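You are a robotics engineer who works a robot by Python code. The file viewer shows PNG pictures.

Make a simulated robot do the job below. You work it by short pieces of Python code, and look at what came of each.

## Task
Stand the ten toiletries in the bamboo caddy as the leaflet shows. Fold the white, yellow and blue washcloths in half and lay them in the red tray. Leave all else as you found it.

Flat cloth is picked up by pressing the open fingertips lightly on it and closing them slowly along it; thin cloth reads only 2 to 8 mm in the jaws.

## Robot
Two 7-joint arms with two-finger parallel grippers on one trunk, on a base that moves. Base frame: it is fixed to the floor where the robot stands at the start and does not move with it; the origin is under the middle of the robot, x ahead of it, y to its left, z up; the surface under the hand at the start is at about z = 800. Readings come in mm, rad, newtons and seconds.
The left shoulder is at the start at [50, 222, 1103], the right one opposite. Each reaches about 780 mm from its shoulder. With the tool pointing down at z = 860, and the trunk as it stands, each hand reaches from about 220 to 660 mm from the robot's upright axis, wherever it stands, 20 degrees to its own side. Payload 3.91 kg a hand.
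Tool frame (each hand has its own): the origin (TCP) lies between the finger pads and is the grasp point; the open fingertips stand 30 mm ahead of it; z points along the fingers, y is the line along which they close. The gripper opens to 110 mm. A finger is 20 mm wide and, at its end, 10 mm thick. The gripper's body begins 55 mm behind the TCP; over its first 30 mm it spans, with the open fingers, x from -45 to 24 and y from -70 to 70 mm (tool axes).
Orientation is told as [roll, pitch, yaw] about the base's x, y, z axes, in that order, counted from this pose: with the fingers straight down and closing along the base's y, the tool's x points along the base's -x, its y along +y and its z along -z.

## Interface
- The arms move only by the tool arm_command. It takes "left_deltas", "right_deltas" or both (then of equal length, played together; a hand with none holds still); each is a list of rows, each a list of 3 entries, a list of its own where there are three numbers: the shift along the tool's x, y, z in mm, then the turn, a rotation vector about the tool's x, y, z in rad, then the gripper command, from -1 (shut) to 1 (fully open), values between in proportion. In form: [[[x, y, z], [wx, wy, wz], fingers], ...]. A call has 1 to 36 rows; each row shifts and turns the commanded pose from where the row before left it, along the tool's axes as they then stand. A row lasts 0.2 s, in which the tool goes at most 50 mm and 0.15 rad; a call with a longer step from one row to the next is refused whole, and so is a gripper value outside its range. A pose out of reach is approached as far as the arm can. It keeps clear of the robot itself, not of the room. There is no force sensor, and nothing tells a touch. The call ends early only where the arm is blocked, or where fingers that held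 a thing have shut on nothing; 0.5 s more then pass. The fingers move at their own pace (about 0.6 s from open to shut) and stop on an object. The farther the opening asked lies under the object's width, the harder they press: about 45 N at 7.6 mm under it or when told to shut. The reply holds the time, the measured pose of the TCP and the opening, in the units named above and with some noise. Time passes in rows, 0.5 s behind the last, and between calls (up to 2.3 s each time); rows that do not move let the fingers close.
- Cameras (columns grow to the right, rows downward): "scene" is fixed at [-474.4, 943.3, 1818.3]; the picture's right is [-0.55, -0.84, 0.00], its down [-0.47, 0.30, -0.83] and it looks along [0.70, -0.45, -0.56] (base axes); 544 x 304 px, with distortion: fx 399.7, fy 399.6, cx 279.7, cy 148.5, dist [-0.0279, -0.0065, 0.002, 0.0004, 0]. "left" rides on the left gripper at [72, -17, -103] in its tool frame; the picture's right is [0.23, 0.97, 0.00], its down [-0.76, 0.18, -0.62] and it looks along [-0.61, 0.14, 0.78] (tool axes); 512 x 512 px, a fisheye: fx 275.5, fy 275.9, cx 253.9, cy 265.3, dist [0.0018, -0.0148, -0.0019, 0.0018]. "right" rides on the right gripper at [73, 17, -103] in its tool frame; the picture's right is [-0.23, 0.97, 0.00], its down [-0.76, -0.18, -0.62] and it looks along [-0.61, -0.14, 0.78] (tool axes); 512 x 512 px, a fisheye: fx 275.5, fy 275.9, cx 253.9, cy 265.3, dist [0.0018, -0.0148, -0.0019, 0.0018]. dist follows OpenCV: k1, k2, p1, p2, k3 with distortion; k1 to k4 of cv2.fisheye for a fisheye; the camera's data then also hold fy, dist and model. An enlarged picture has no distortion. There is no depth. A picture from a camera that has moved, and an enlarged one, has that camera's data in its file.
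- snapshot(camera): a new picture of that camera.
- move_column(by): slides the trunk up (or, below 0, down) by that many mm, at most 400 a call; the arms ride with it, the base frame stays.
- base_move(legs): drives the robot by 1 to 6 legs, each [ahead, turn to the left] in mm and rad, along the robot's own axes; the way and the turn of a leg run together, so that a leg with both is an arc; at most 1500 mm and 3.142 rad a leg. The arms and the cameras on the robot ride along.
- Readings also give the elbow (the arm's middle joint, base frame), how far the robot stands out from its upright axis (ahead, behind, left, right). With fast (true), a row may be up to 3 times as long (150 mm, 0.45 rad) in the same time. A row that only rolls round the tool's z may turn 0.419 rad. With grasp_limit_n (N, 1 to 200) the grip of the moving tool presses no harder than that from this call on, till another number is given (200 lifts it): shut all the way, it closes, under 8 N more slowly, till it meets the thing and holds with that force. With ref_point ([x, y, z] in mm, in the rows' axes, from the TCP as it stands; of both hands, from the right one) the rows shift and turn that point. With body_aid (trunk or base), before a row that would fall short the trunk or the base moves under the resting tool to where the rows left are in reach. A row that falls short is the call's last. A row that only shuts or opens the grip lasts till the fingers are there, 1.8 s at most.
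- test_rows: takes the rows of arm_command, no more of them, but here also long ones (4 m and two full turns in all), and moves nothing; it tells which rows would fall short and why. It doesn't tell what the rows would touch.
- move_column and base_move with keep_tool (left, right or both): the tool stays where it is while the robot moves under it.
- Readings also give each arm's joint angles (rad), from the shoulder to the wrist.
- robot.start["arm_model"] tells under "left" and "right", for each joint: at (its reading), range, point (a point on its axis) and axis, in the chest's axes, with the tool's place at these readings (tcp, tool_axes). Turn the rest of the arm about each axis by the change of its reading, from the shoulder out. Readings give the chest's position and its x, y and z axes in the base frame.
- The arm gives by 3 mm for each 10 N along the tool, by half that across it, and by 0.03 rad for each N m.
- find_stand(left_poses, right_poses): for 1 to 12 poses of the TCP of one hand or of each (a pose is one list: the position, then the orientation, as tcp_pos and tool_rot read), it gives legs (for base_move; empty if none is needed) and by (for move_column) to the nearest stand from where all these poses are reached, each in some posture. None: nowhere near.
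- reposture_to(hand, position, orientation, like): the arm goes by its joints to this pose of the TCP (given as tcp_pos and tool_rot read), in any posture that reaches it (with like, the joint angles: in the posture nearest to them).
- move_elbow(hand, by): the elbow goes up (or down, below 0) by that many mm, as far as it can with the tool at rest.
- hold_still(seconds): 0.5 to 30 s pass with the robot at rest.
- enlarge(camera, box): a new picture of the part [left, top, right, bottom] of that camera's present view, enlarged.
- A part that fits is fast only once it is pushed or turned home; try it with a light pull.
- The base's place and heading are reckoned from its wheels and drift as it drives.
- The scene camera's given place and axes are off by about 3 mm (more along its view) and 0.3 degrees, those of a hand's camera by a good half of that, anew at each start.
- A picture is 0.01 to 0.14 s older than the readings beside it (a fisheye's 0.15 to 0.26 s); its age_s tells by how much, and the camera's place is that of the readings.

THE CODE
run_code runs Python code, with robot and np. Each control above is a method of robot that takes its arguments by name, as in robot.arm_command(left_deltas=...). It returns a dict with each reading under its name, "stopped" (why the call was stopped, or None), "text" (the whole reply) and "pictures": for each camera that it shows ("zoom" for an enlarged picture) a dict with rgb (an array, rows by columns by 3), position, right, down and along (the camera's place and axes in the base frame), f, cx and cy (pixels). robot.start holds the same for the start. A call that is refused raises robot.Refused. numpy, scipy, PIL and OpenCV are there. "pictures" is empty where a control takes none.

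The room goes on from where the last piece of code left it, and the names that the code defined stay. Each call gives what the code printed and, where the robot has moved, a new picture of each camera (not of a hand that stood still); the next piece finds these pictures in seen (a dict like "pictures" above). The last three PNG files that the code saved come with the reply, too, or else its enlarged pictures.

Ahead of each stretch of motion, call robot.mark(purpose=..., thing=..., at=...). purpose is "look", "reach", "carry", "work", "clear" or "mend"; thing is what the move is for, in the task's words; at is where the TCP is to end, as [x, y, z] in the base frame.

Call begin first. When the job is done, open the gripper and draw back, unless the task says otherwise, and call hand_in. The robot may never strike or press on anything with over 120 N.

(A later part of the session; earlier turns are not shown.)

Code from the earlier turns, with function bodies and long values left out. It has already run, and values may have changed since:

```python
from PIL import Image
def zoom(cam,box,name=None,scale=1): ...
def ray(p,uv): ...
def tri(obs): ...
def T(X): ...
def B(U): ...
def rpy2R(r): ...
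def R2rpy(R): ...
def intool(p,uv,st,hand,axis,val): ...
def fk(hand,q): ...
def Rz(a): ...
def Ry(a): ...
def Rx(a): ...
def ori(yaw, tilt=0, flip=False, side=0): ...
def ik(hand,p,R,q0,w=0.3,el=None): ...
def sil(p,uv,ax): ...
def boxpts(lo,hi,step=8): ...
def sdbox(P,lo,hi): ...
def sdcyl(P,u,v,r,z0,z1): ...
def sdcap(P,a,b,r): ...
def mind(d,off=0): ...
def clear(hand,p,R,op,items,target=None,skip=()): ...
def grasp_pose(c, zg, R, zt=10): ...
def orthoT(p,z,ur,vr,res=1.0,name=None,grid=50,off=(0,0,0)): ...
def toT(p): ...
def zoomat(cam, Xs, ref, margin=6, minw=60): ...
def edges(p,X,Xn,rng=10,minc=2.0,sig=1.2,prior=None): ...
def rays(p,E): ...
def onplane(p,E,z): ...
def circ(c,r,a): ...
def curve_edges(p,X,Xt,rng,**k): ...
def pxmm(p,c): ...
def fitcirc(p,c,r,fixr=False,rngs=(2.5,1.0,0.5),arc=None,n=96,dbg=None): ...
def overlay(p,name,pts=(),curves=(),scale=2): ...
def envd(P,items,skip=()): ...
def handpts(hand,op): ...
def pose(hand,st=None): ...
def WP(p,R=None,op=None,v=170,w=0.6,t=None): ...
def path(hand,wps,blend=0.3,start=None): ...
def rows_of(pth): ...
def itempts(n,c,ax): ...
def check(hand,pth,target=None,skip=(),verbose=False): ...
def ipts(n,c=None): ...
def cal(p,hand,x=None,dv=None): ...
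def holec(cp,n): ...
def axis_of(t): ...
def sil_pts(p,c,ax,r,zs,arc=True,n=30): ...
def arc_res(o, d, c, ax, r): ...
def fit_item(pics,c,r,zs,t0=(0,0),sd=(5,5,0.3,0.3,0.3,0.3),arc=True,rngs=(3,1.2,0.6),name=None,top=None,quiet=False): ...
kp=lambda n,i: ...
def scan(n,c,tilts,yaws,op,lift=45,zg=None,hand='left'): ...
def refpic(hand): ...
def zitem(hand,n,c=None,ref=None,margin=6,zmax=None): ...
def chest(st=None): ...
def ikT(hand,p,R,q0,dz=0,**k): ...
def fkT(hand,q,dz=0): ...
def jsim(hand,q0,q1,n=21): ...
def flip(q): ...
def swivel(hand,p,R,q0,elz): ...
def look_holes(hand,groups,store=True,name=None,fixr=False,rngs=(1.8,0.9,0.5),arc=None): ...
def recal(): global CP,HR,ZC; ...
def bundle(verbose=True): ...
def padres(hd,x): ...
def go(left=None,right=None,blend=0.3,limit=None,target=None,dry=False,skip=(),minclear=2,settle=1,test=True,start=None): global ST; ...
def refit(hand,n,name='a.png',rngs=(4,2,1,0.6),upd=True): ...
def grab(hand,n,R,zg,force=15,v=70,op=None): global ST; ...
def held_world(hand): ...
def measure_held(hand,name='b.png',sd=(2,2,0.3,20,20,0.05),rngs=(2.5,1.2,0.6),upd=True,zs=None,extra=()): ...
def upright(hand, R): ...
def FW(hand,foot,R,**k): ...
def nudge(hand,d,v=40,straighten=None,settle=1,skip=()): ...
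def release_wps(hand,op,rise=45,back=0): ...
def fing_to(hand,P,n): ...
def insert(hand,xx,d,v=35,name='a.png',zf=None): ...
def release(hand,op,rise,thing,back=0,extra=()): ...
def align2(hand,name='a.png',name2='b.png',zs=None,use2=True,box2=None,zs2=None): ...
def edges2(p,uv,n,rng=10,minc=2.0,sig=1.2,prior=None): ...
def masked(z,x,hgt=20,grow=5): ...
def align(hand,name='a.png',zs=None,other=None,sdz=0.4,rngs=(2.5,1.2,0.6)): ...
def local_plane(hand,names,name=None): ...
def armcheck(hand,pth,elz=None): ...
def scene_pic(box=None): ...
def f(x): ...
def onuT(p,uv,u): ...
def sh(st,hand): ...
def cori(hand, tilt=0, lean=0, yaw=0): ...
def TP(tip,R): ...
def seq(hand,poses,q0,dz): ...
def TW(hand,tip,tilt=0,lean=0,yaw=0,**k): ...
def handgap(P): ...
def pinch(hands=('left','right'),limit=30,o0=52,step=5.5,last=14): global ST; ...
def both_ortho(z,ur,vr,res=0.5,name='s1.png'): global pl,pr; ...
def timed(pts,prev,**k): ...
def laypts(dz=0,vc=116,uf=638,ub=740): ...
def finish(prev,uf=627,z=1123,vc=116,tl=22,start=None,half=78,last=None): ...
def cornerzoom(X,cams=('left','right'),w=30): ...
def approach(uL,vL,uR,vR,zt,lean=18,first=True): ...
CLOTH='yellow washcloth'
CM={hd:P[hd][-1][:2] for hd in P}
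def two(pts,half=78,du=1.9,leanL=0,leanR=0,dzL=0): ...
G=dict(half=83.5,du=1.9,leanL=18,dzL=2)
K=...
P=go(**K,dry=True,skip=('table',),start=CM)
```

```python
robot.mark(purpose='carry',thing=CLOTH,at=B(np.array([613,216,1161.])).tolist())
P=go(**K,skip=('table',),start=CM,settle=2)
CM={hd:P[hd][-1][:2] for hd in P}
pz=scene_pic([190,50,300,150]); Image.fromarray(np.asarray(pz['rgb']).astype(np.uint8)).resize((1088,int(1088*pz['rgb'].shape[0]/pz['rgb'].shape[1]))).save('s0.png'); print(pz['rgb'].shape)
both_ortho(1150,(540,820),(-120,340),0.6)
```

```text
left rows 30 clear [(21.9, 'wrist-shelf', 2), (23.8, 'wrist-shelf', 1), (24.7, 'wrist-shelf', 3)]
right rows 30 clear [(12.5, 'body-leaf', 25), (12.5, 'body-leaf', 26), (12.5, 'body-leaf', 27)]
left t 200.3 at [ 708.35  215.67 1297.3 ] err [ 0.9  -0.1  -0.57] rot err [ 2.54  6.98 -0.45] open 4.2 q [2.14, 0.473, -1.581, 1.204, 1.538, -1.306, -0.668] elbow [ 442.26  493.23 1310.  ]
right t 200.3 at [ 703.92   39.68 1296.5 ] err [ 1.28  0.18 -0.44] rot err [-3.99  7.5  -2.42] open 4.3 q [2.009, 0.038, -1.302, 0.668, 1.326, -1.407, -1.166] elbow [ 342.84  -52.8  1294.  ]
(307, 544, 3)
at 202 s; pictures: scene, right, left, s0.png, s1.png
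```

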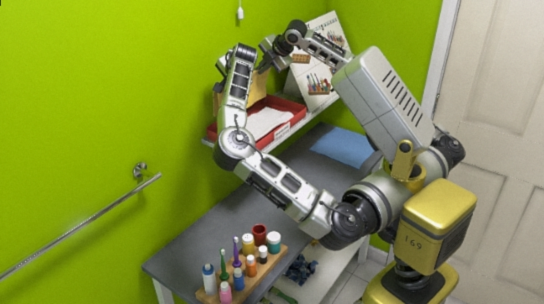

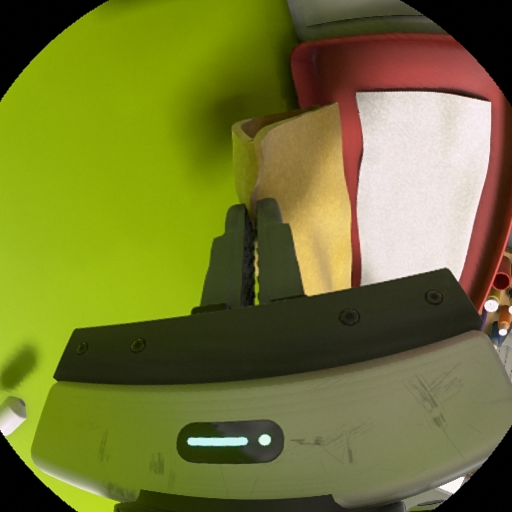

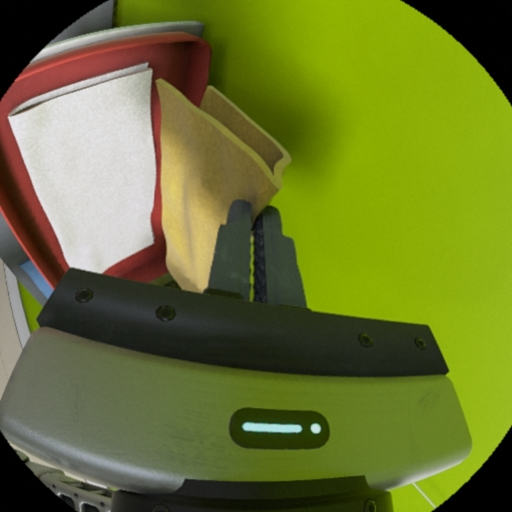

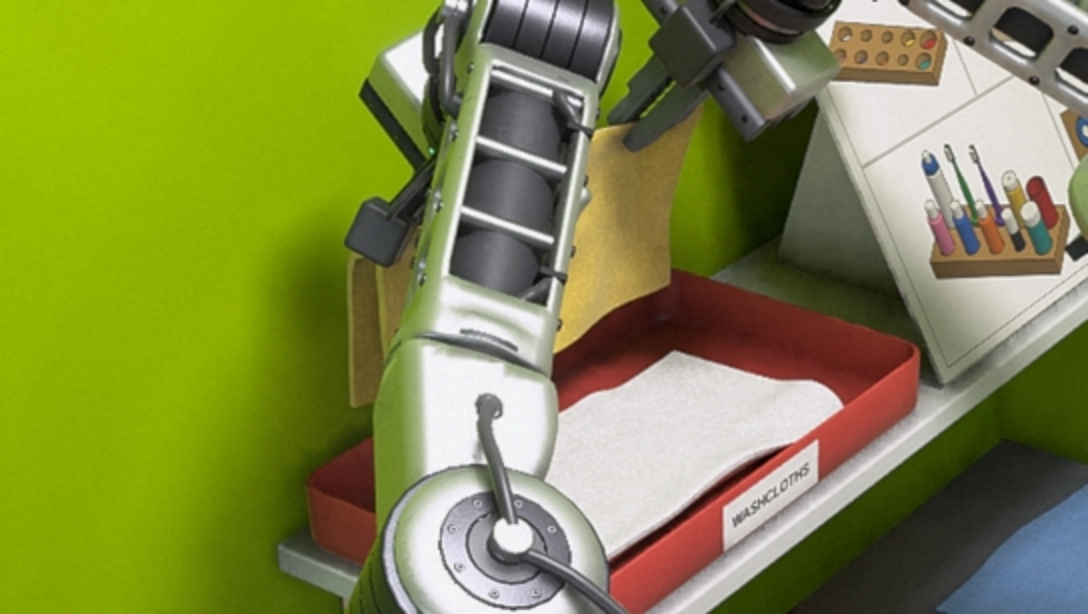

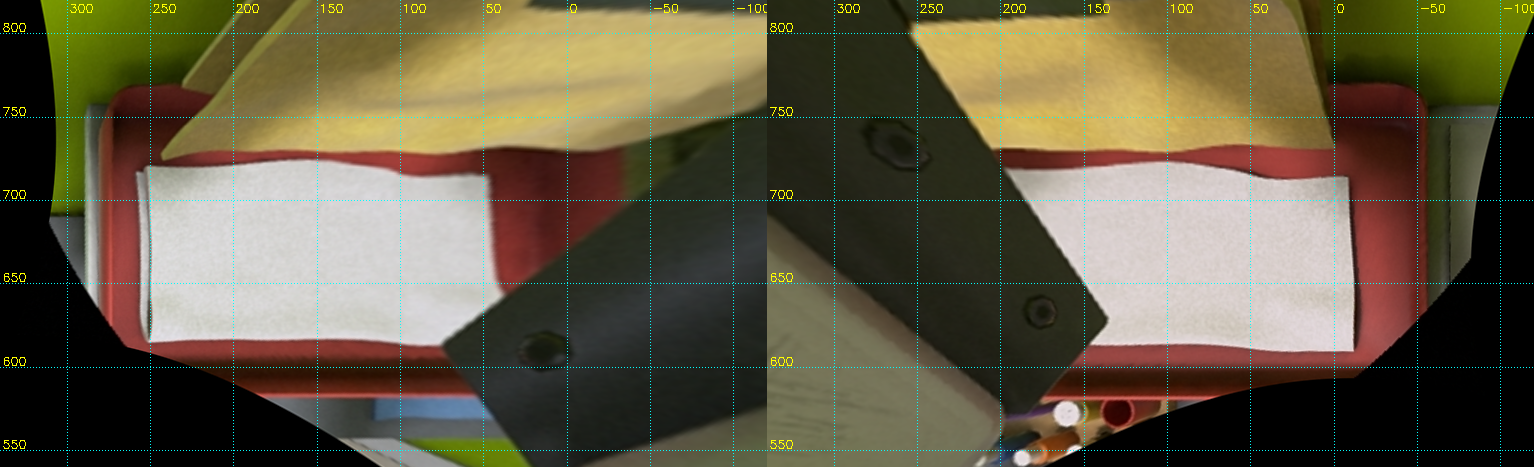

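```python
vc=123
K=timed([(732,vc,1249,43,70),(732,vc,1230,42,50),(707,vc,1215,39,60),(672,vc,1177,33,80),(644,vc,1146,27,70),(624,vc,1135,23,35)],(725,123,1275,43),**G)
P=go(**K,start=CM,settle=1)
CM={hd:P[hd][-1][:2] for hd in P}
a=zoom('left',[180,50,400,270]); b=zoom('right',[100,70,320,290])
Image.fromarray(np.hstack([np.asarray(a['rgb']),np.asarray(b['rgb'])]).astype(np.uint8)).resize((1536,768),Image.BICUBIC).save('s0.png')
both_ortho(1125,(540,820),(-120,340),0.6)
```

```text
left rows 19 clear [(21.2, 'fing-tfront', 18), (21.2, 'fing-tfront', 19), (23.3, 'fing-tfront', 17)]
right rows 19 clear [(12.5, 'body-leaf', 0), (12.5, 'body-leaf', 1), (12.5, 'body-leaf', 2)]
left t 206.5 at [ 615.16  215.27 1163.1 ] err [ 0.41 -0.5  -0.16] rot err [-1.39  9.63  2.67] open 4.2 q [2.026, 0.644, -1.634, 1.655, 1.684, -1.328, -0.344] elbow [ 447.41  538.55 1272.  ]
right t 206.5 at [ 610.9    39.43 1163.2 ] err [ 0.52 -0.07  0.58] rot err [ 0.    1.43 -2.41] open 4.2 q [1.836, 0.328, -1.379, 1.304, 1.471, -1.607, -0.838] elbow [ 330.66 -137.3  1242.  ]
at 207 s; pictures: scene, right, left, s0.png, s1.png
```

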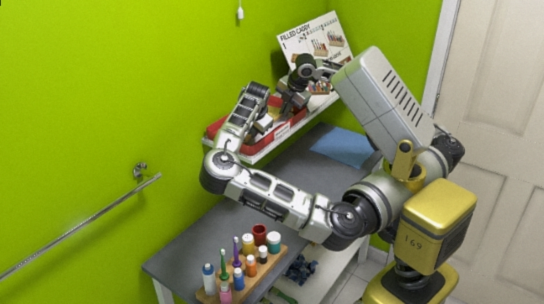

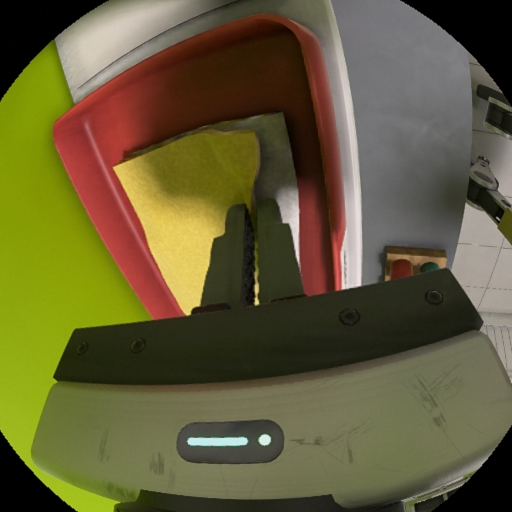

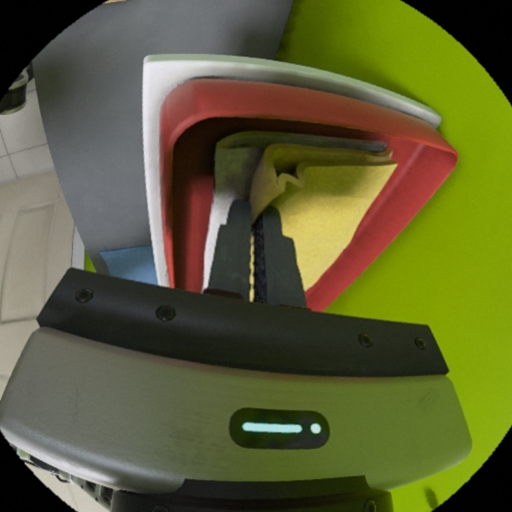

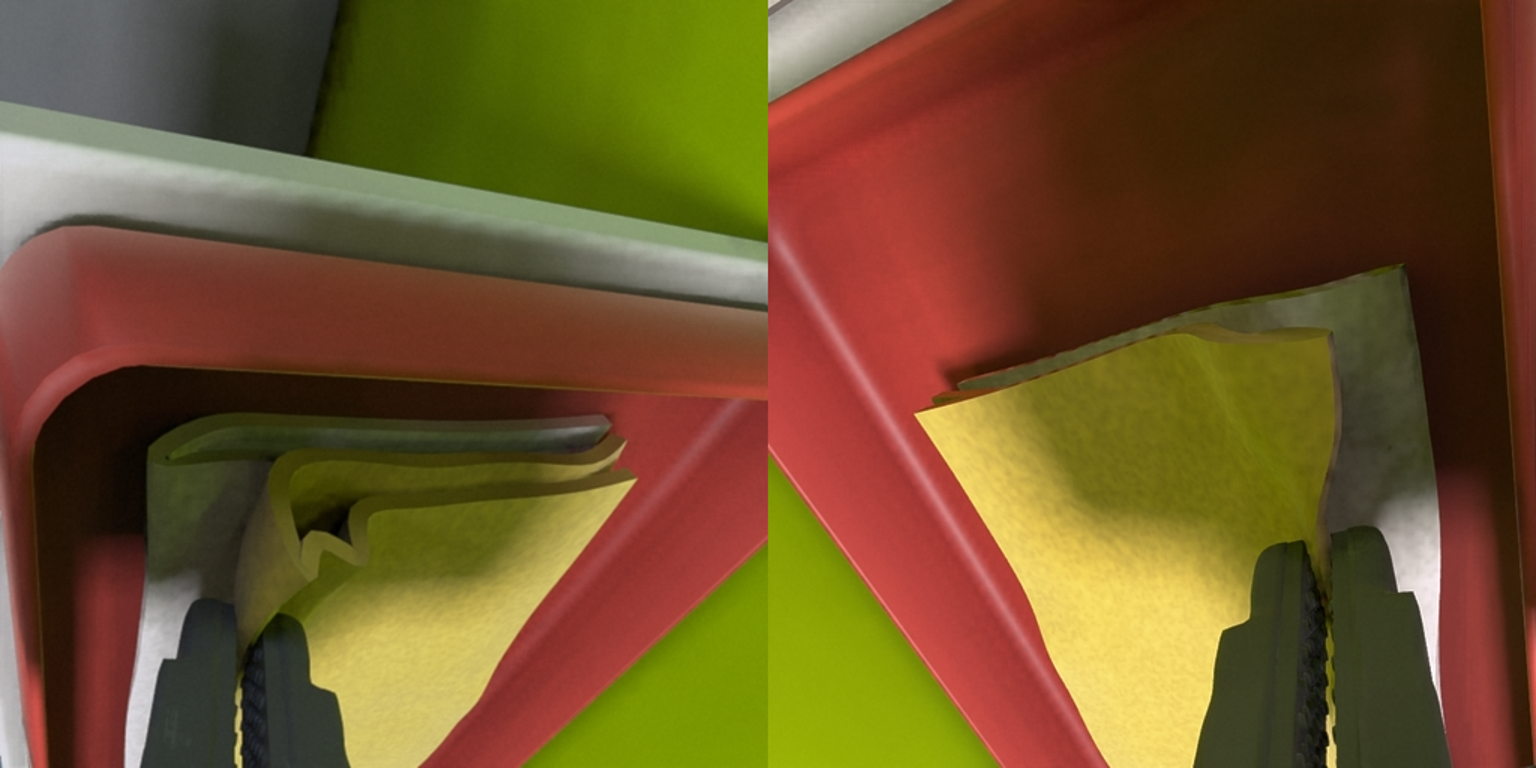

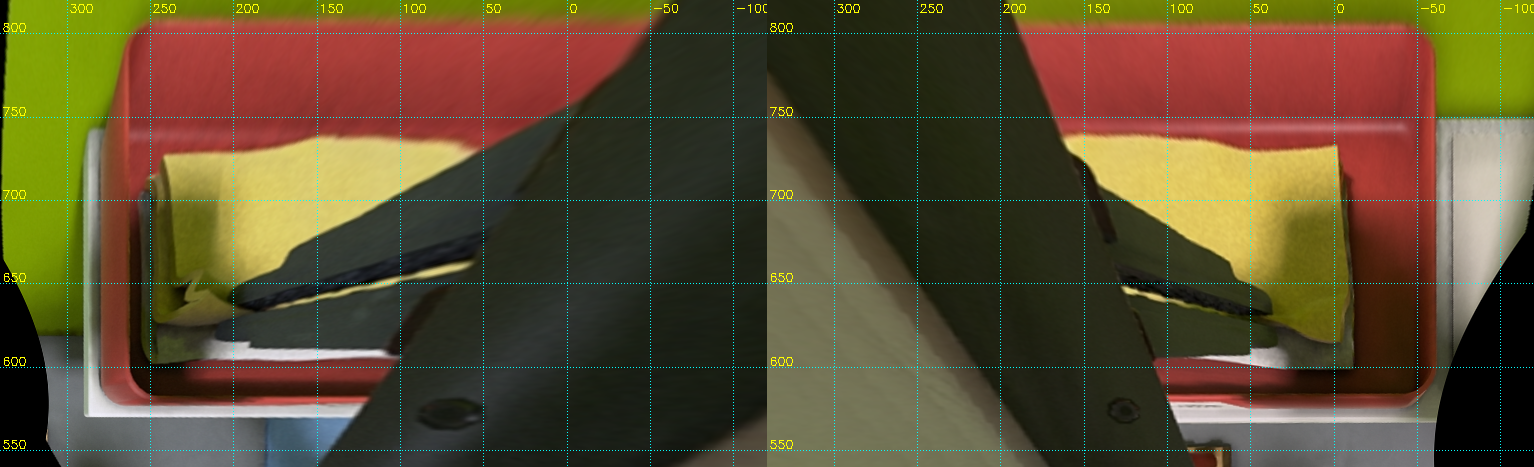

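```python
def finish(prev,uf,z,vc,tl,start,G,last=None,dry=False):
    G=dict(G,du=0)
    K=timed([(uf,vc,z,tl,25)],prev,**G)
    K2=timed([(uf,vc,z,tl,25),(uf,vc,z,tl,70),last],(uf,vc,z,tl),**G)
    for hd in K2:
        K2[hd][0].update(op=20,t=0.6); w=K2[hd][1]; w.update(p=w['p']-42*w['R'][:,2],t=0.6); K2[hd][2].update(op=52)
    KK={hd:K[hd]+K2[hd] for hd in K}
    if dry: return go(**KK,start=start,dry=True)
    robot.mark(purpose='carry',thing=CLOTH,at=B(K['left'][0]['p']).tolist())
    P=go(**K,start=start,settle=0)
    C={hd:P[hd][-1][:2] for hd in P}
    robot.mark(purpose='clear',thing=CLOTH,at=B(K2['left'][-1]['p']).tolist())
    return go(**K2,start=C,settle=2)
P=finish((624,vc,1135,23),616,1136,vc,22,CM,G,last=(560,vc-4,1220,22,130))
both_ortho(1126,(540,820),(-120,340),0.6)
a=zoom('left',[160,40,400,280]); b=zoom('right',[90,60,330,300])
Image.fromarray(np.hstack([np.asarray(a['rgb']),np.asarray(b['rgb'])]).astype(np.uint8)).resize((1536,768),Image.BICUBIC).save('s0.png')
```

```text
left rows 4 clear [(13.7, 'fing-tfront', 4), (14.6, 'fing-tfront', 3), (17.2, 'fing-tfront', 2)]
right rows 4 clear [(12.6, 'body-leaf', 0), (12.7, 'body-leaf', 1), (13.1, 'body-leaf', 2)]
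left t 207.8 at [ 604.77  215.65 1163.8 ] err [-0.55 -0.12 -0.65] rot err [0.78 1.56 0.82] open 4.2 q [2.033, 0.653, -1.627, 1.688, 1.691, -1.34, -0.318] elbow [ 445.37  541.52 1273.  ]
right t 207.8 at [ 605.41   39.69 1164.3 ] err [0.64 0.19 0.48] rot err [-2.   -2.03 -0.4 ] open 4.2 q [1.838, 0.333, -1.374, 1.316, 1.482, -1.627, -0.831] elbow [ 329.92 -139.16 1243.  ]
left rows 14 clear [(6.1, 'fing-tfront', 3), (7.8, 'fing-tfront', 4), (7.8, 'fing-tfront', 5)]
right rows 14 clear [(7.1, 'fing-tfront', 5), (7.3, 'fing-tfront', 4), (7.9, 'fing-tfront', 3)]
left t 211.2 at [ 549.49  211.76 1248.6 ] err [ 0.18 -0.01  0.15] rot err [-1.52  7.62  3.09] open 51.5 q [2.204, 0.607, -1.531, 1.674, 1.848, -1.511, -0.248] elbow [ 426.62  535.   1315.1 ]
right t 211.2 at [ 549.5    35.29 1249.  ] err [ 0.73 -0.21  1.18] rot err [ 0.    4.97 -1.41] open 51.8 q [1.981, 0.379, -1.264, 1.374, 1.595, -1.817, -0.787] elbow [ 308.2  -147.72 1281.  ]
at 211 s; pictures: scene, right, left, s1.png, s0.png
```

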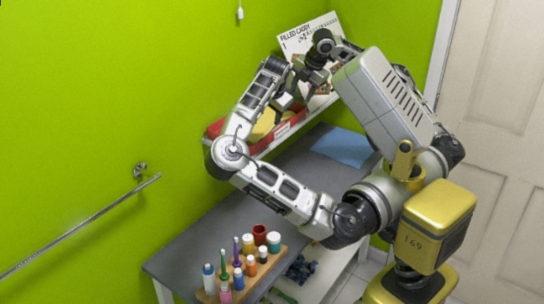

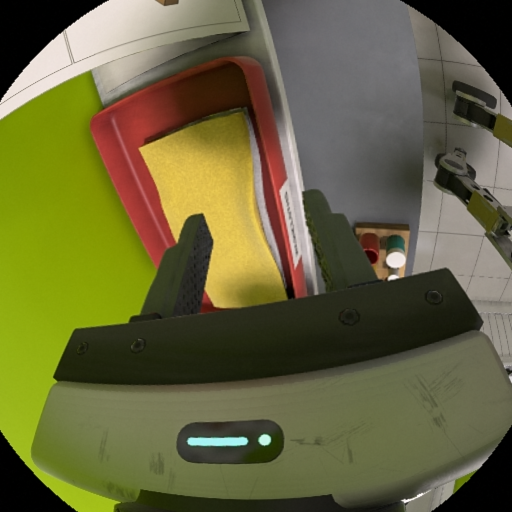

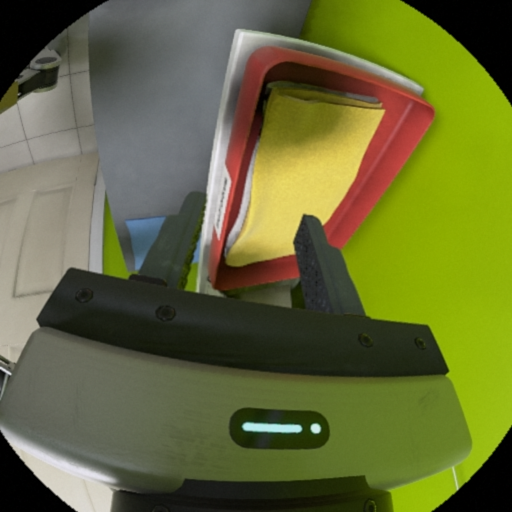

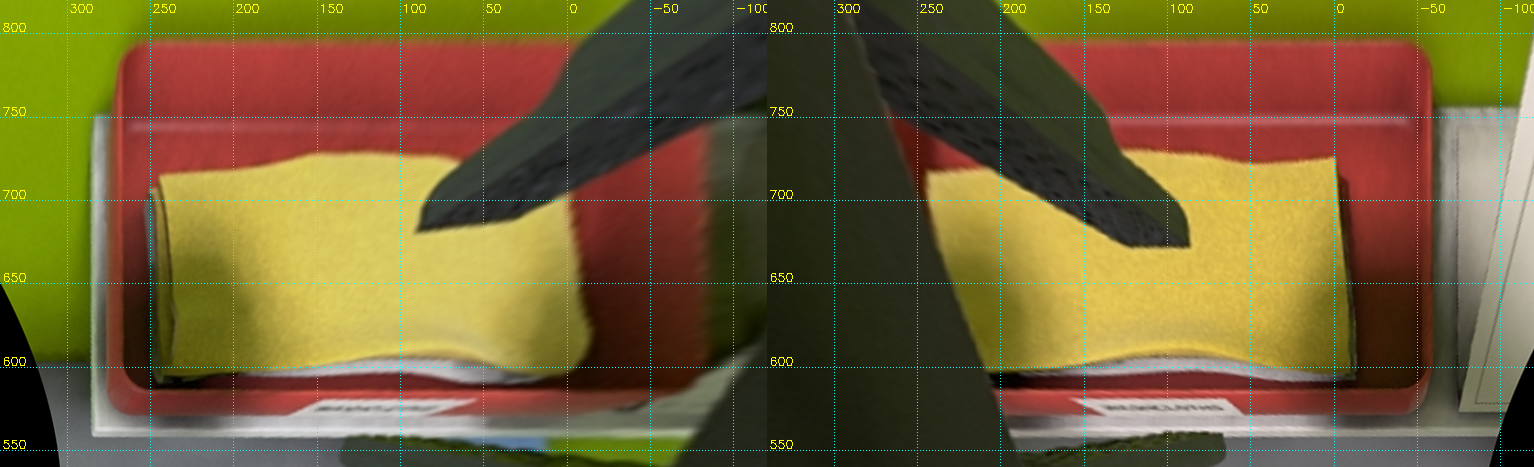

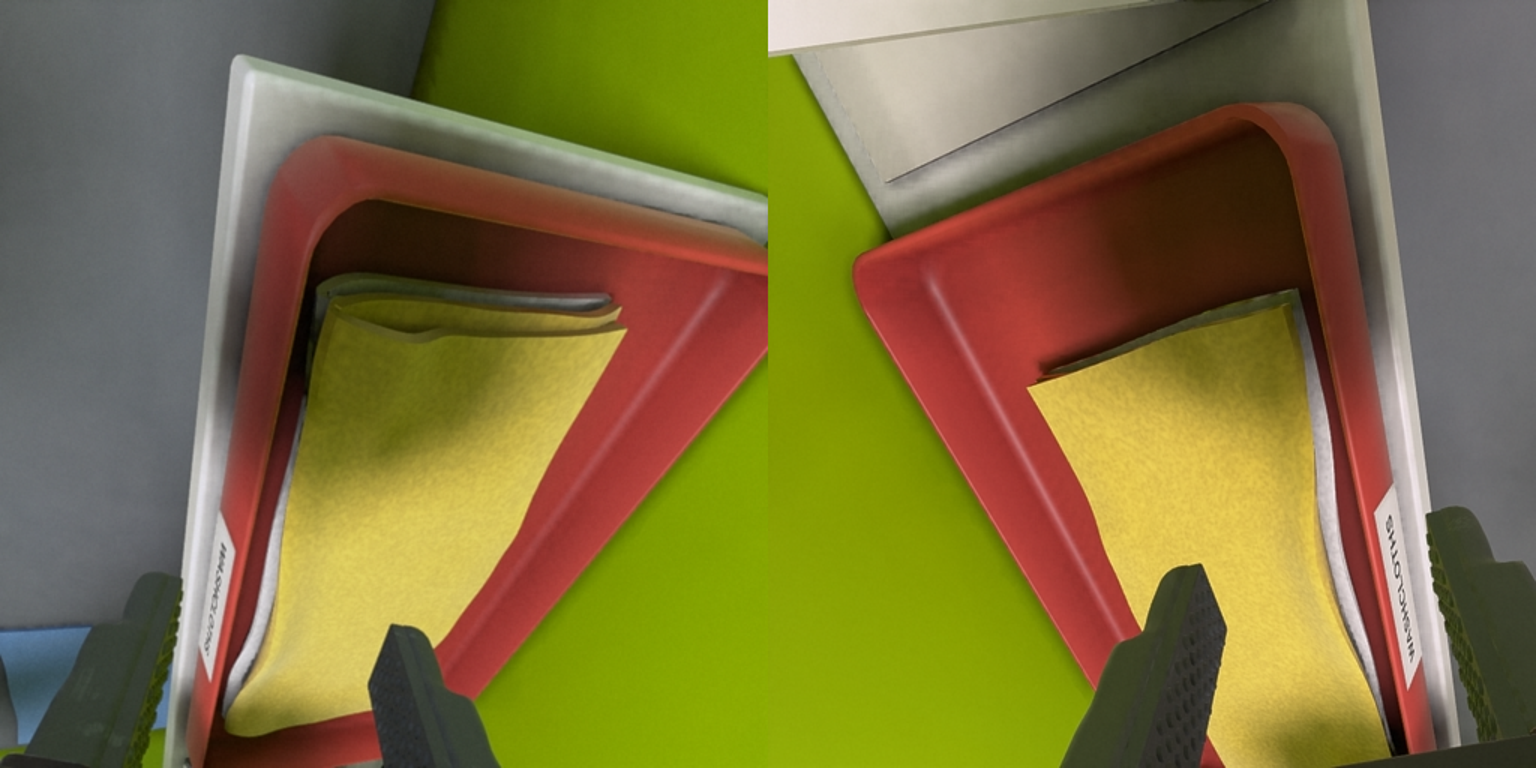

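```python
pa,ia=cornerzoom([716,243,1126]); pb,ib=cornerzoom([725,-1,1126]); pc,ic=cornerzoom([598,-10,1126])
Image.fromarray(np.vstack([ia,ib,ic])).save('s0.png')
CLOTH='blue washcloth'
Rr=[TW('right',(490,10,1190),20,0,t=0.55),TW('right',(480,-110,1020),12,-4,t=1.0,op=90),TW('right',(485,-255,890),3,-10,t=0.95),TW('right',(502,-275,842),0,-10,t=0.4),TW('right',(530,-275,821),0,-10,t=0.35),TW('right',(557,-275,816),0,-10,t=0.35),TW('right',(557,-275,805.5),0,-10,t=0.4)]
L=[TW('left',(490,200,1190),20,18,t=0.55),TW('left',(480,175,1020),12,18,t=1.0),TW('left',(480,150,930),6,18,t=0.95)]
for w in L+Rr: w.update(v=1e4,w=1e3)
K=dict(left=L,right=Rr)
P=go(**K,dry=True,skip=('table',))
print(handgap(P))
for hd in P: print(armcheck(hd,P[hd]))
```

```text
left rows 23 clear [(44.8, 'fing-shelf', 6), (45.4, 'body-shelf', 10), (45.5, 'body-shelf', 9)]
right rows 23 clear [(7.6, 'wrist-shelf', 19), (9.1, 'wrist-shelf', 18), (11.1, 'wrist-shelf', 20)]
every row is in reach
[109, 112, 119, 127, 139, 156, 173, 190, 207, 225, 245, 266, 287, 308, 322, 330, 335, 336, 338, 339, 340, 341, 341, 341]
233tfro 234tfro 224tfro 175tfro 128tfro 100tfro 80tfro 66shel 66shel 66shel 66shel 66shel 66shel elbow [ 478.47  499.19 1200.2 ] q [ 1.73  0.52 -1.83  2.01  1.46 -1.06  0.19]
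102leaf 115leaf 131leaf 112leaf 100leaf 87leaf 67shel 39shel 19shel 11shel 13shel 19shel 19shel elbow [ 279.8  -207.45 1097.14] q [ 1.31  0.62 -1.58  0.83  1.34 -1.31 -1.56]
at 211 s; pictures: scene, s0.png
```

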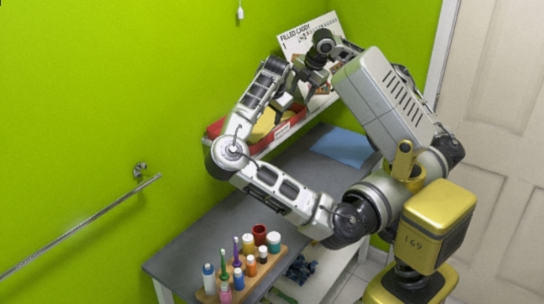

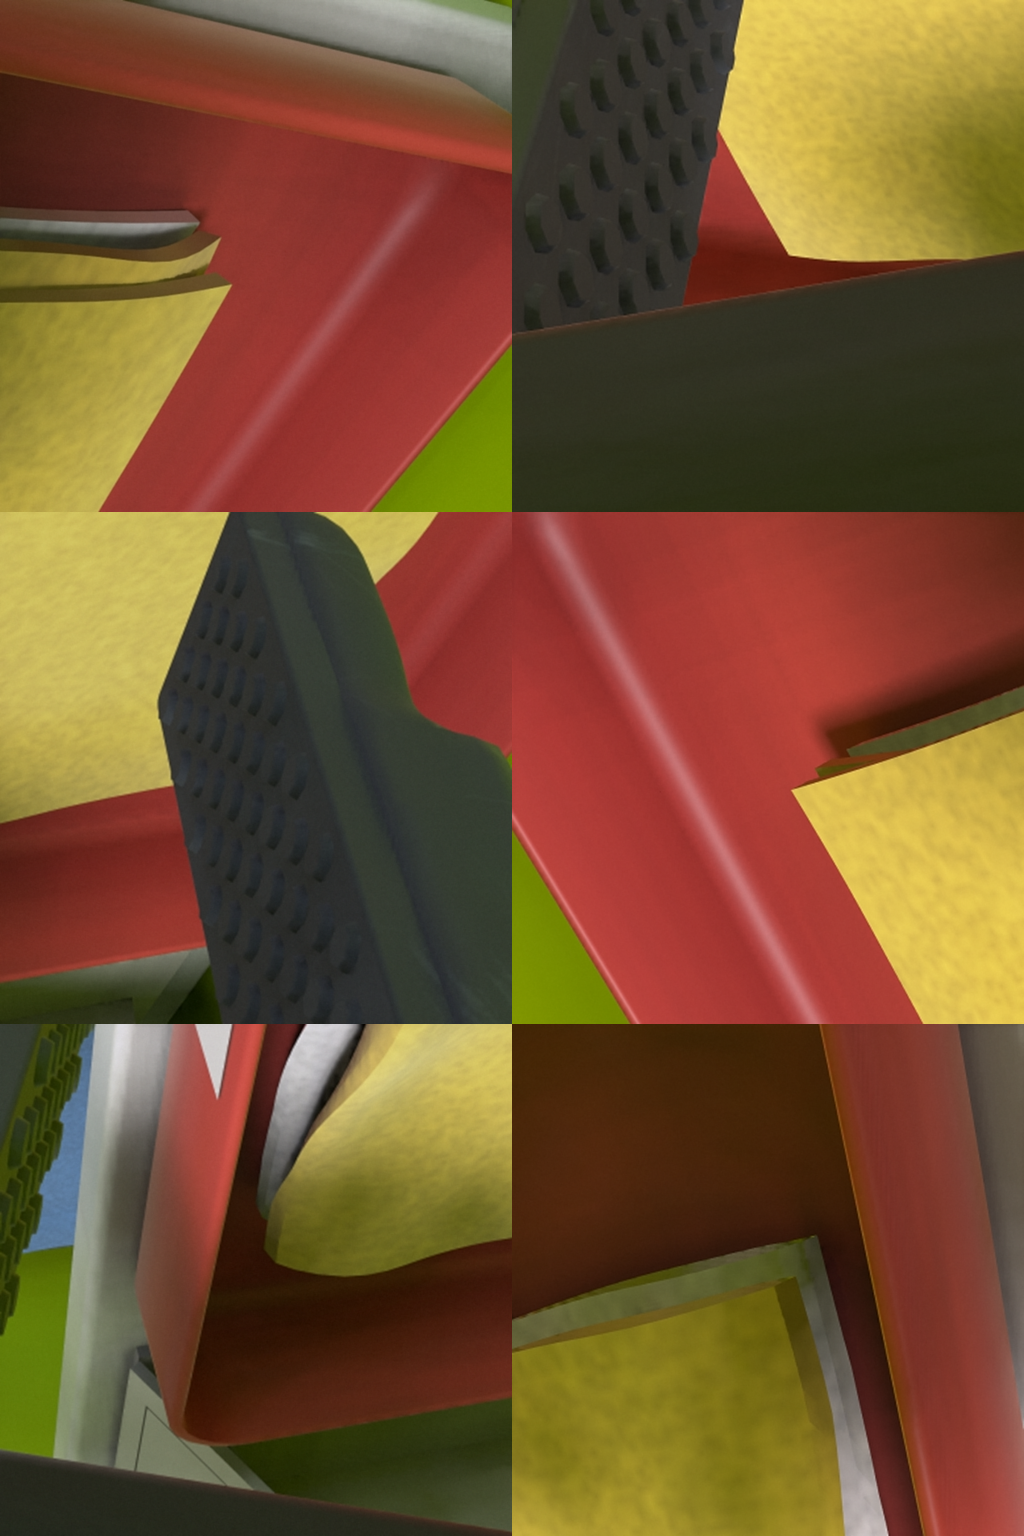

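```python
print('corner',tri([(pa[0],(232,284)),(pa[1],(790-512,256))]))
print('fold end',tri([(pc[0],(275,1260-1024)),(pc[1],(780-512,1284-1024))]))
# crest of the fold at its right end: the right camera looks straight down on it
for uv in ((300,270),(330,274),(360,276),(400,268),(450,250),(500,240)):
    o,d=pc[0]['position'],ray(pc[0],(uv[0],uv[1]-24))
    d=d[1] if isinstance(d,tuple) else d
    print(uv,(o+d*(-7-o[1])/d[1]).round())
robot.mark(purpose='reach',thing=CLOTH,at=B(K['right'][-1]['p']).tolist())
P=go(**K,skip=('table',),settle=1)
CM={hd:P[hd][-1][:2] for hd in P}
both_ortho(807,(380,720),(-540,-190))
```

```text
corner (array([ 714.83,  244.88, 1126.65]), [0.2381547657619254, 0.23815476576212874])
fold end (array([ 600.19,   -8.18, 1123.44]), [0.6265288587396445, 0.6265288587396022])
(300, 270) [ 605.   -7. 1127.]
(330, 274) [ 611.   -7. 1129.]
(360, 276) [ 616.   -7. 1131.]
(400, 268) [ 625.   -7. 1130.]
(450, 250) [ 637.   -7. 1128.]
(500, 240) [ 648.   -7. 1127.]
left rows 23 clear [(44.8, 'fing-shelf', 6), (45.4, 'body-shelf', 10), (45.5, 'body-shelf', 9)]
right rows 23 clear [(7.6, 'wrist-shelf', 19), (9.1, 'wrist-shelf', 18), (11.1, 'wrist-shelf', 20)]
left t 215.9 at [477.89 160.22 957.9 ] err [ 0.87  0.95 -0.48] rot err [ 1.31 -1.89 -4.27] open 51.5 q [1.728, 0.525, -1.827, 2.012, 1.456, -1.061, 0.178] elbow [ 478.46  500.32 1199.  ]
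right t 215.9 at [ 557.85 -269.5   835.4 ] err [0.85 0.29 0.36] rot err [-0.46 -1.97  2.94] open 89.9 q [1.339, 0.62, -1.644, 0.826, 1.391, -1.286, -1.557] elbow [ 282.26 -207.35 1102.  ]
at 216 s; pictures: scene, right, left, s1.png
```

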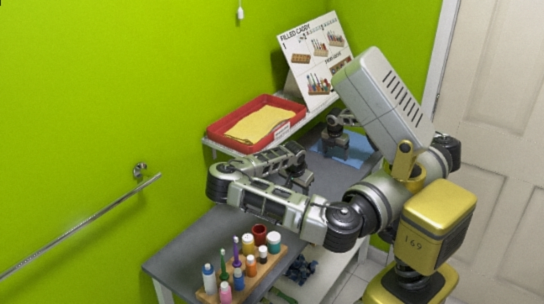

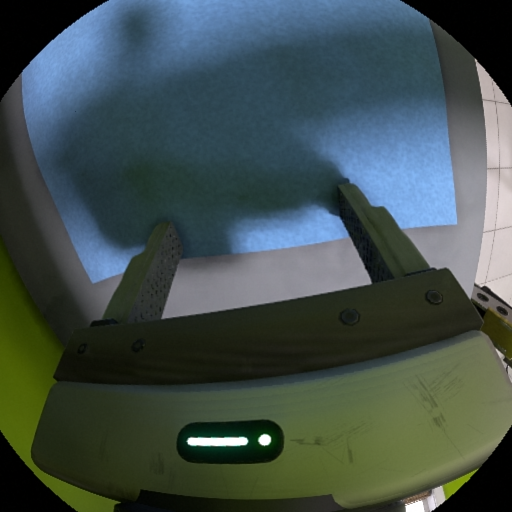

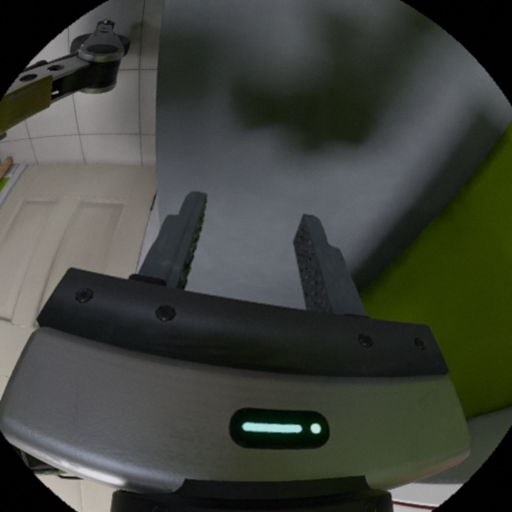

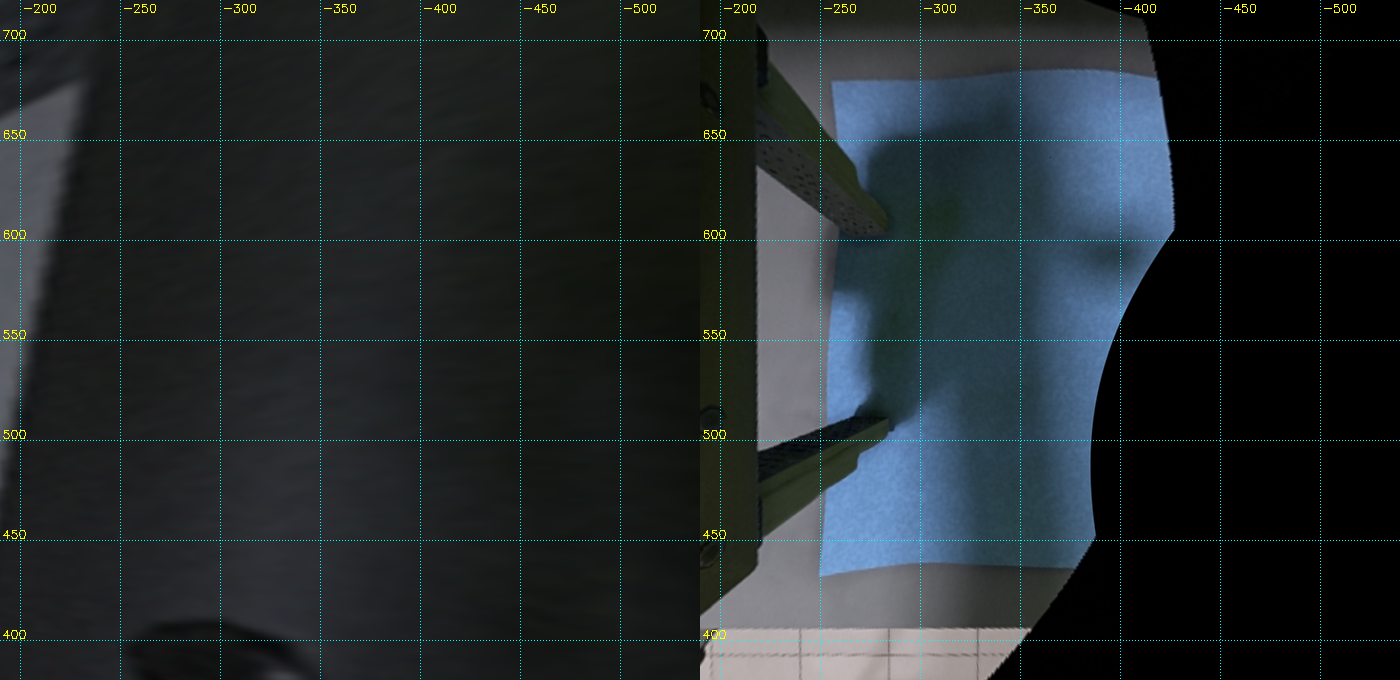

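```python
Rr=[TW('right',(557,-275,803.9),0,-10,v=1e4,t=0.3),TW('right',(555.5,-250,803.9),0,-10,v=50),TW('right',(546,-15,803.9),0,-10,v=100)]
robot.mark(purpose='carry',thing=CLOTH,at=B(Rr[-1]['p']).tolist())
P0=go(right=Rr,skip=('table',),start=CM,dry=True); print(armcheck('right',P0['right']))
print(handgap(dict(right=P0['right'],left=[pose('left')+(52,)]*len(P0['right']))))
```

```text
right rows 19 clear [(17.3, 'wrist-shelf', 0), (17.7, 'wrist-shelf', 1), (18.5, 'wrist-shelf', 2)]
every row is in reach
19shel 21shel 21shel 21shel 22shel 22shel 22shel 23shel 23shel 23shel 23shel elbow [ 326.68 -149.27 1094.3 ] q [ 1.34  0.37 -1.69  1.32  1.28 -1.44 -0.81]
[341, 341, 341, 335, 326, 314, 297, 278, 259, 240, 221, 202, 184, 165, 146, 128, 109, 92, 86, 86]
at 216 s; pictures: scene
```

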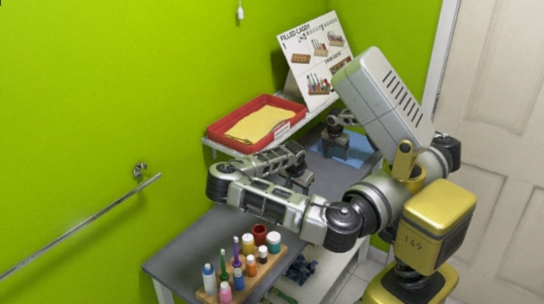

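```python
P=go(right=Rr,skip=('table',),start=CM,settle=1)
CM['right']=P['right'][-1][:2]
both_ortho(805,(380,720),(-300,50))
```

```text
right rows 19 clear [(17.3, 'wrist-shelf', 0), (17.7, 'wrist-shelf', 1), (18.5, 'wrist-shelf', 2)]
right t 219.9 at [546.51 -12.4  834.3 ] err [ 0.51 -2.61  0.86] rot err [-7.47 -3.94  0.3 ] open 89.8 q [1.342, 0.374, -1.698, 1.321, 1.274, -1.438, -0.808] elbow [ 326.77 -149.75 1097.  ]
at 220 s; pictures: scene, right, s1.png
```

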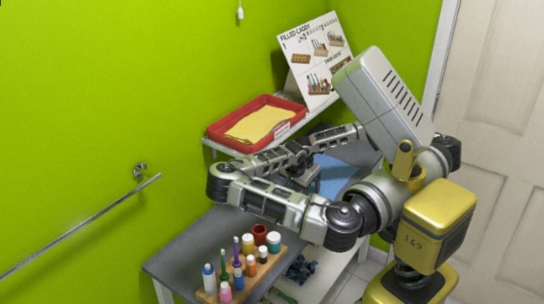

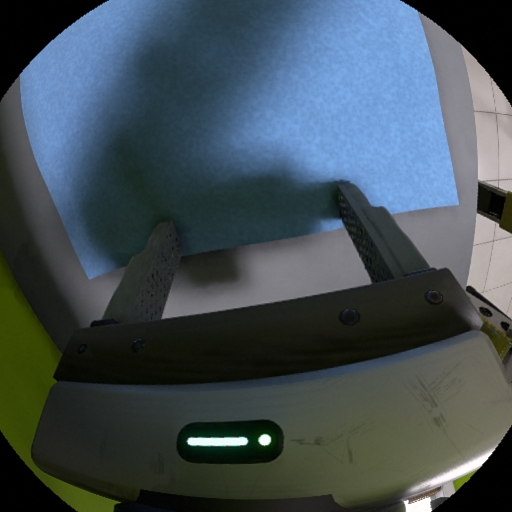

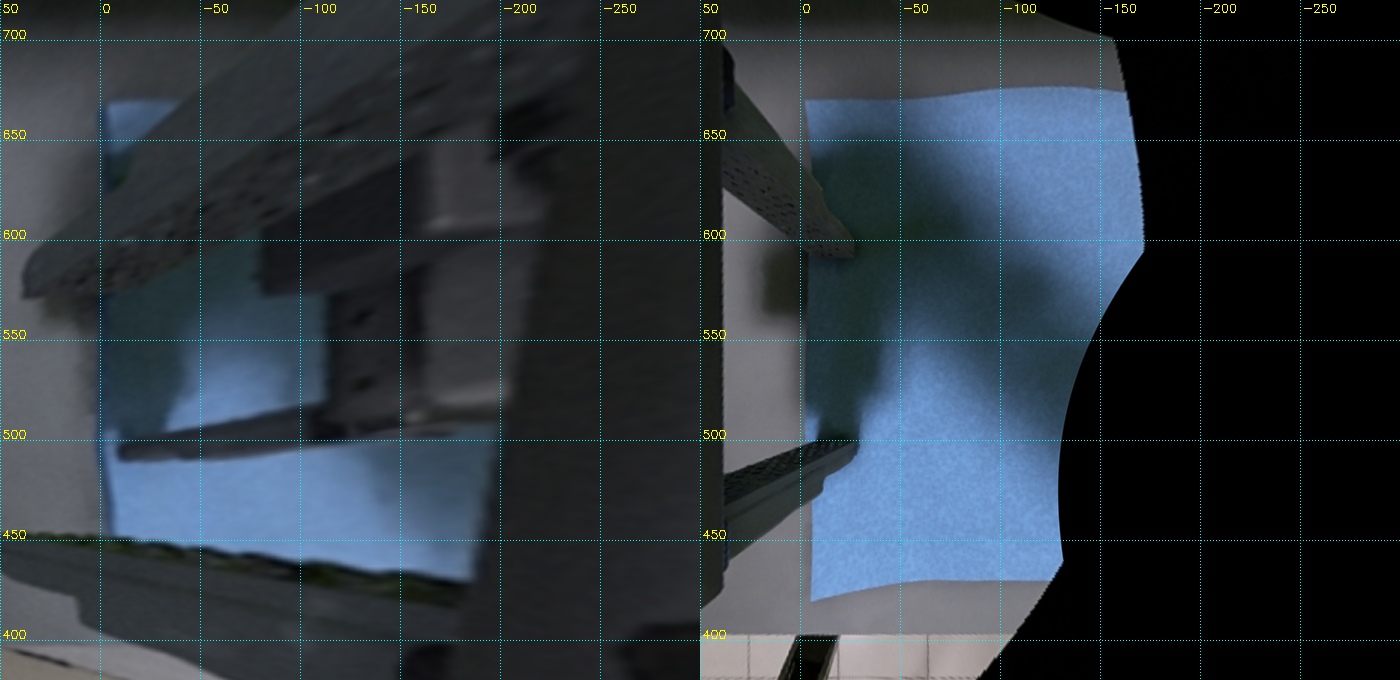

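```python
Rr=[TW('right',(546,-17,816),0,-10,t=0.35),TW('right',(547,-207,815),0,0,t=1.35,op=52),TW('right',(547,-207,811),0,0,t=0.7)]
L=[TW('left',(480,148,928),6,18,t=0.45),TW('left',(492,40,862),1,18,t=0.85),TW('left',(520,-30,826),0,18,t=0.65),TW('left',(548,-38,813),0,18,t=0.45)]
for w in L+Rr: w.update(v=1e4,w=1e3)
K=dict(left=L,right=Rr)
P=go(**K,dry=True,skip=('table',),start=dict(right=CM['right']))
g=handgap(P); print(g)
for hd in P: print(armcheck(hd,P[hd]))
if min(g)>50:
    robot.mark(purpose='reach',thing=CLOTH,at=B(L[-1]['p']-[0,0,8]).tolist())
    P=go(**K,skip=('table',),start=dict(right=CM['right']),settle=1,minclear=6)
    CM={hd:P[hd][-1][:2] for hd in P}
    both_ortho(805,(380,720),(-300,50))
```

```text
left rows 15 clear [(18.0, 'wrist-shelf', 12), (18.3, 'wrist-shelf', 13), (19.0, 'wrist-shelf', 14)]
right rows 15 clear [(7.1, 'wrist-shelf', 8), (7.1, 'wrist-shelf', 9), (7.3, 'wrist-shelf', 7)]
every row is in reach
[85, 86, 87, 94, 104, 112, 120, 123, 130, 139, 136, 122, 115, 112, 111, 111]
66shel 66shel 56shel 39shel 28shel 22shel 19shel 17shel 17shel elbow [ 438.16  286.72 1095.51] q [ 1.34 -0.22 -1.76  0.75  1.64 -1.02 -0.38]
23shel 15shel 11shel 10shel 9shel 9shel 11shel 13shel 13shel elbow [ 267.58 -219.23 1102.26] q [ 1.32  0.68 -1.58  1.03  1.49 -1.33 -1.46]
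left rows 15 clear [(18.0, 'wrist-shelf', 12), (18.3, 'wrist-shelf', 13), (19.0, 'wrist-shelf', 14)]
right rows 15 clear [(7.1, 'wrist-shelf', 8), (7.1, 'wrist-shelf', 9), (7.3, 'wrist-shelf', 7)]
left t 222.9 at [548.35 -28.85 841.2 ] err [ 0.35 -0.12 -0.33] rot err [ 0.16  1.9  -3.43] open 51.5 q [1.337, -0.22, -1.738, 0.738, 1.621, -1.031, -0.387] elbow [ 438.17  285.99 1093.  ]
right t 222.9 at [ 547.26 -206.17  839.7 ] err [ 0.26  0.83 -1.3 ] rot err [-5.   -3.01  2.6 ] open 51.8 q [1.314, 0.684, -1.576, 1.042, 1.477, -1.323, -1.45] elbow [ 267.6  -219.81 1101.  ]
at 223 s; pictures: scene, right, left, s1.png
```

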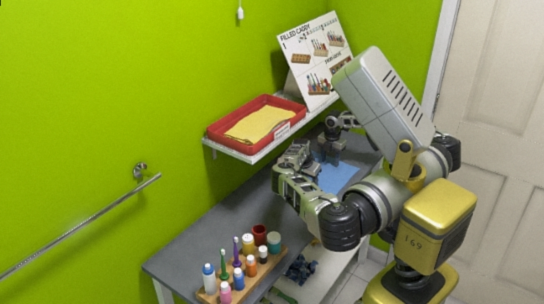

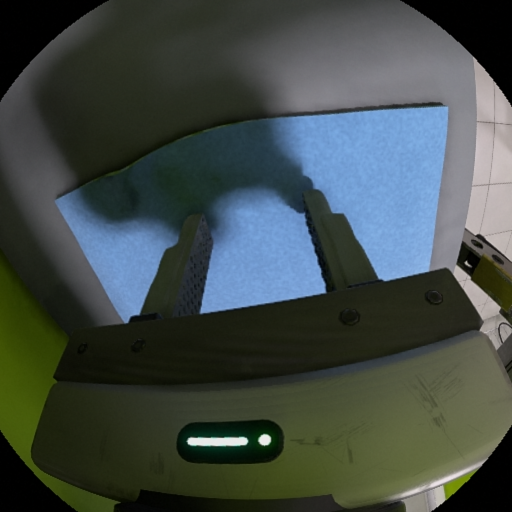

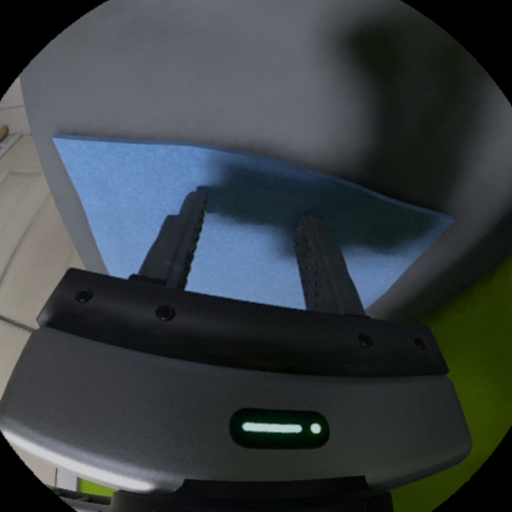

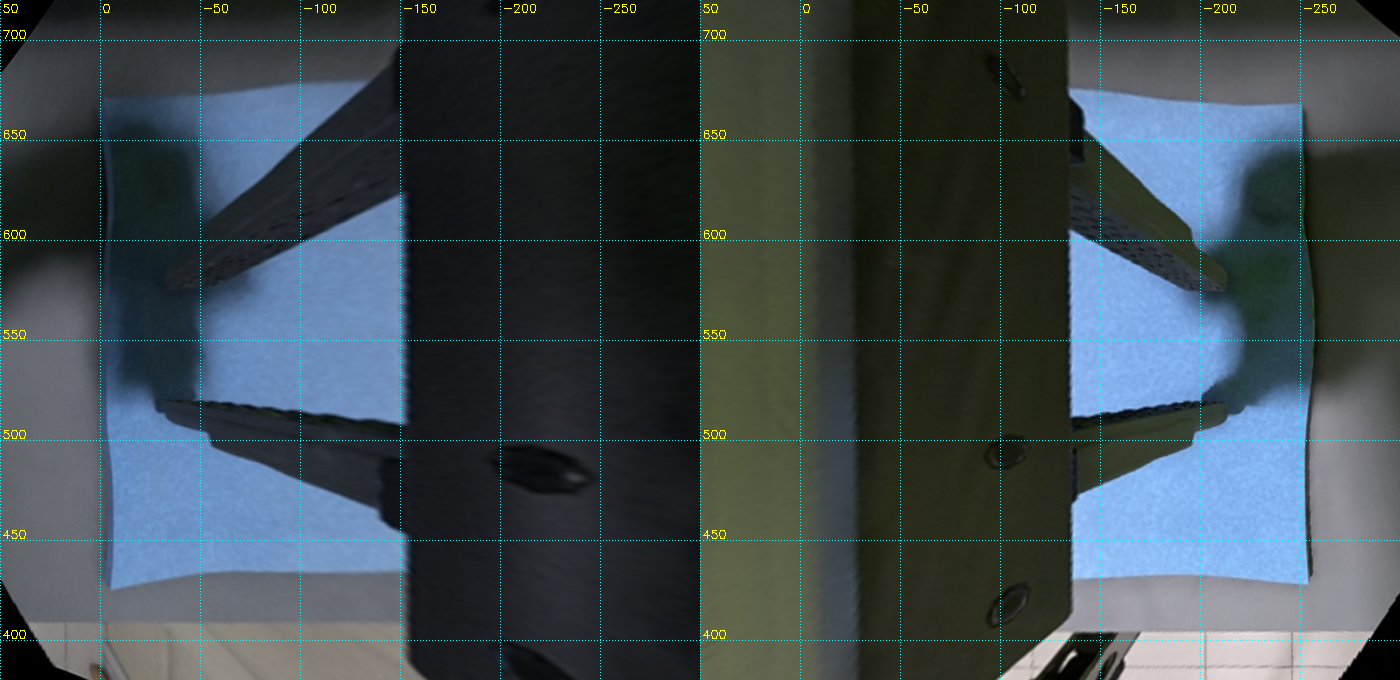

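```python
both_ortho(804.5,(380,720),(-300,50))
```

```text
at 223 s; pictures: s1.png
```

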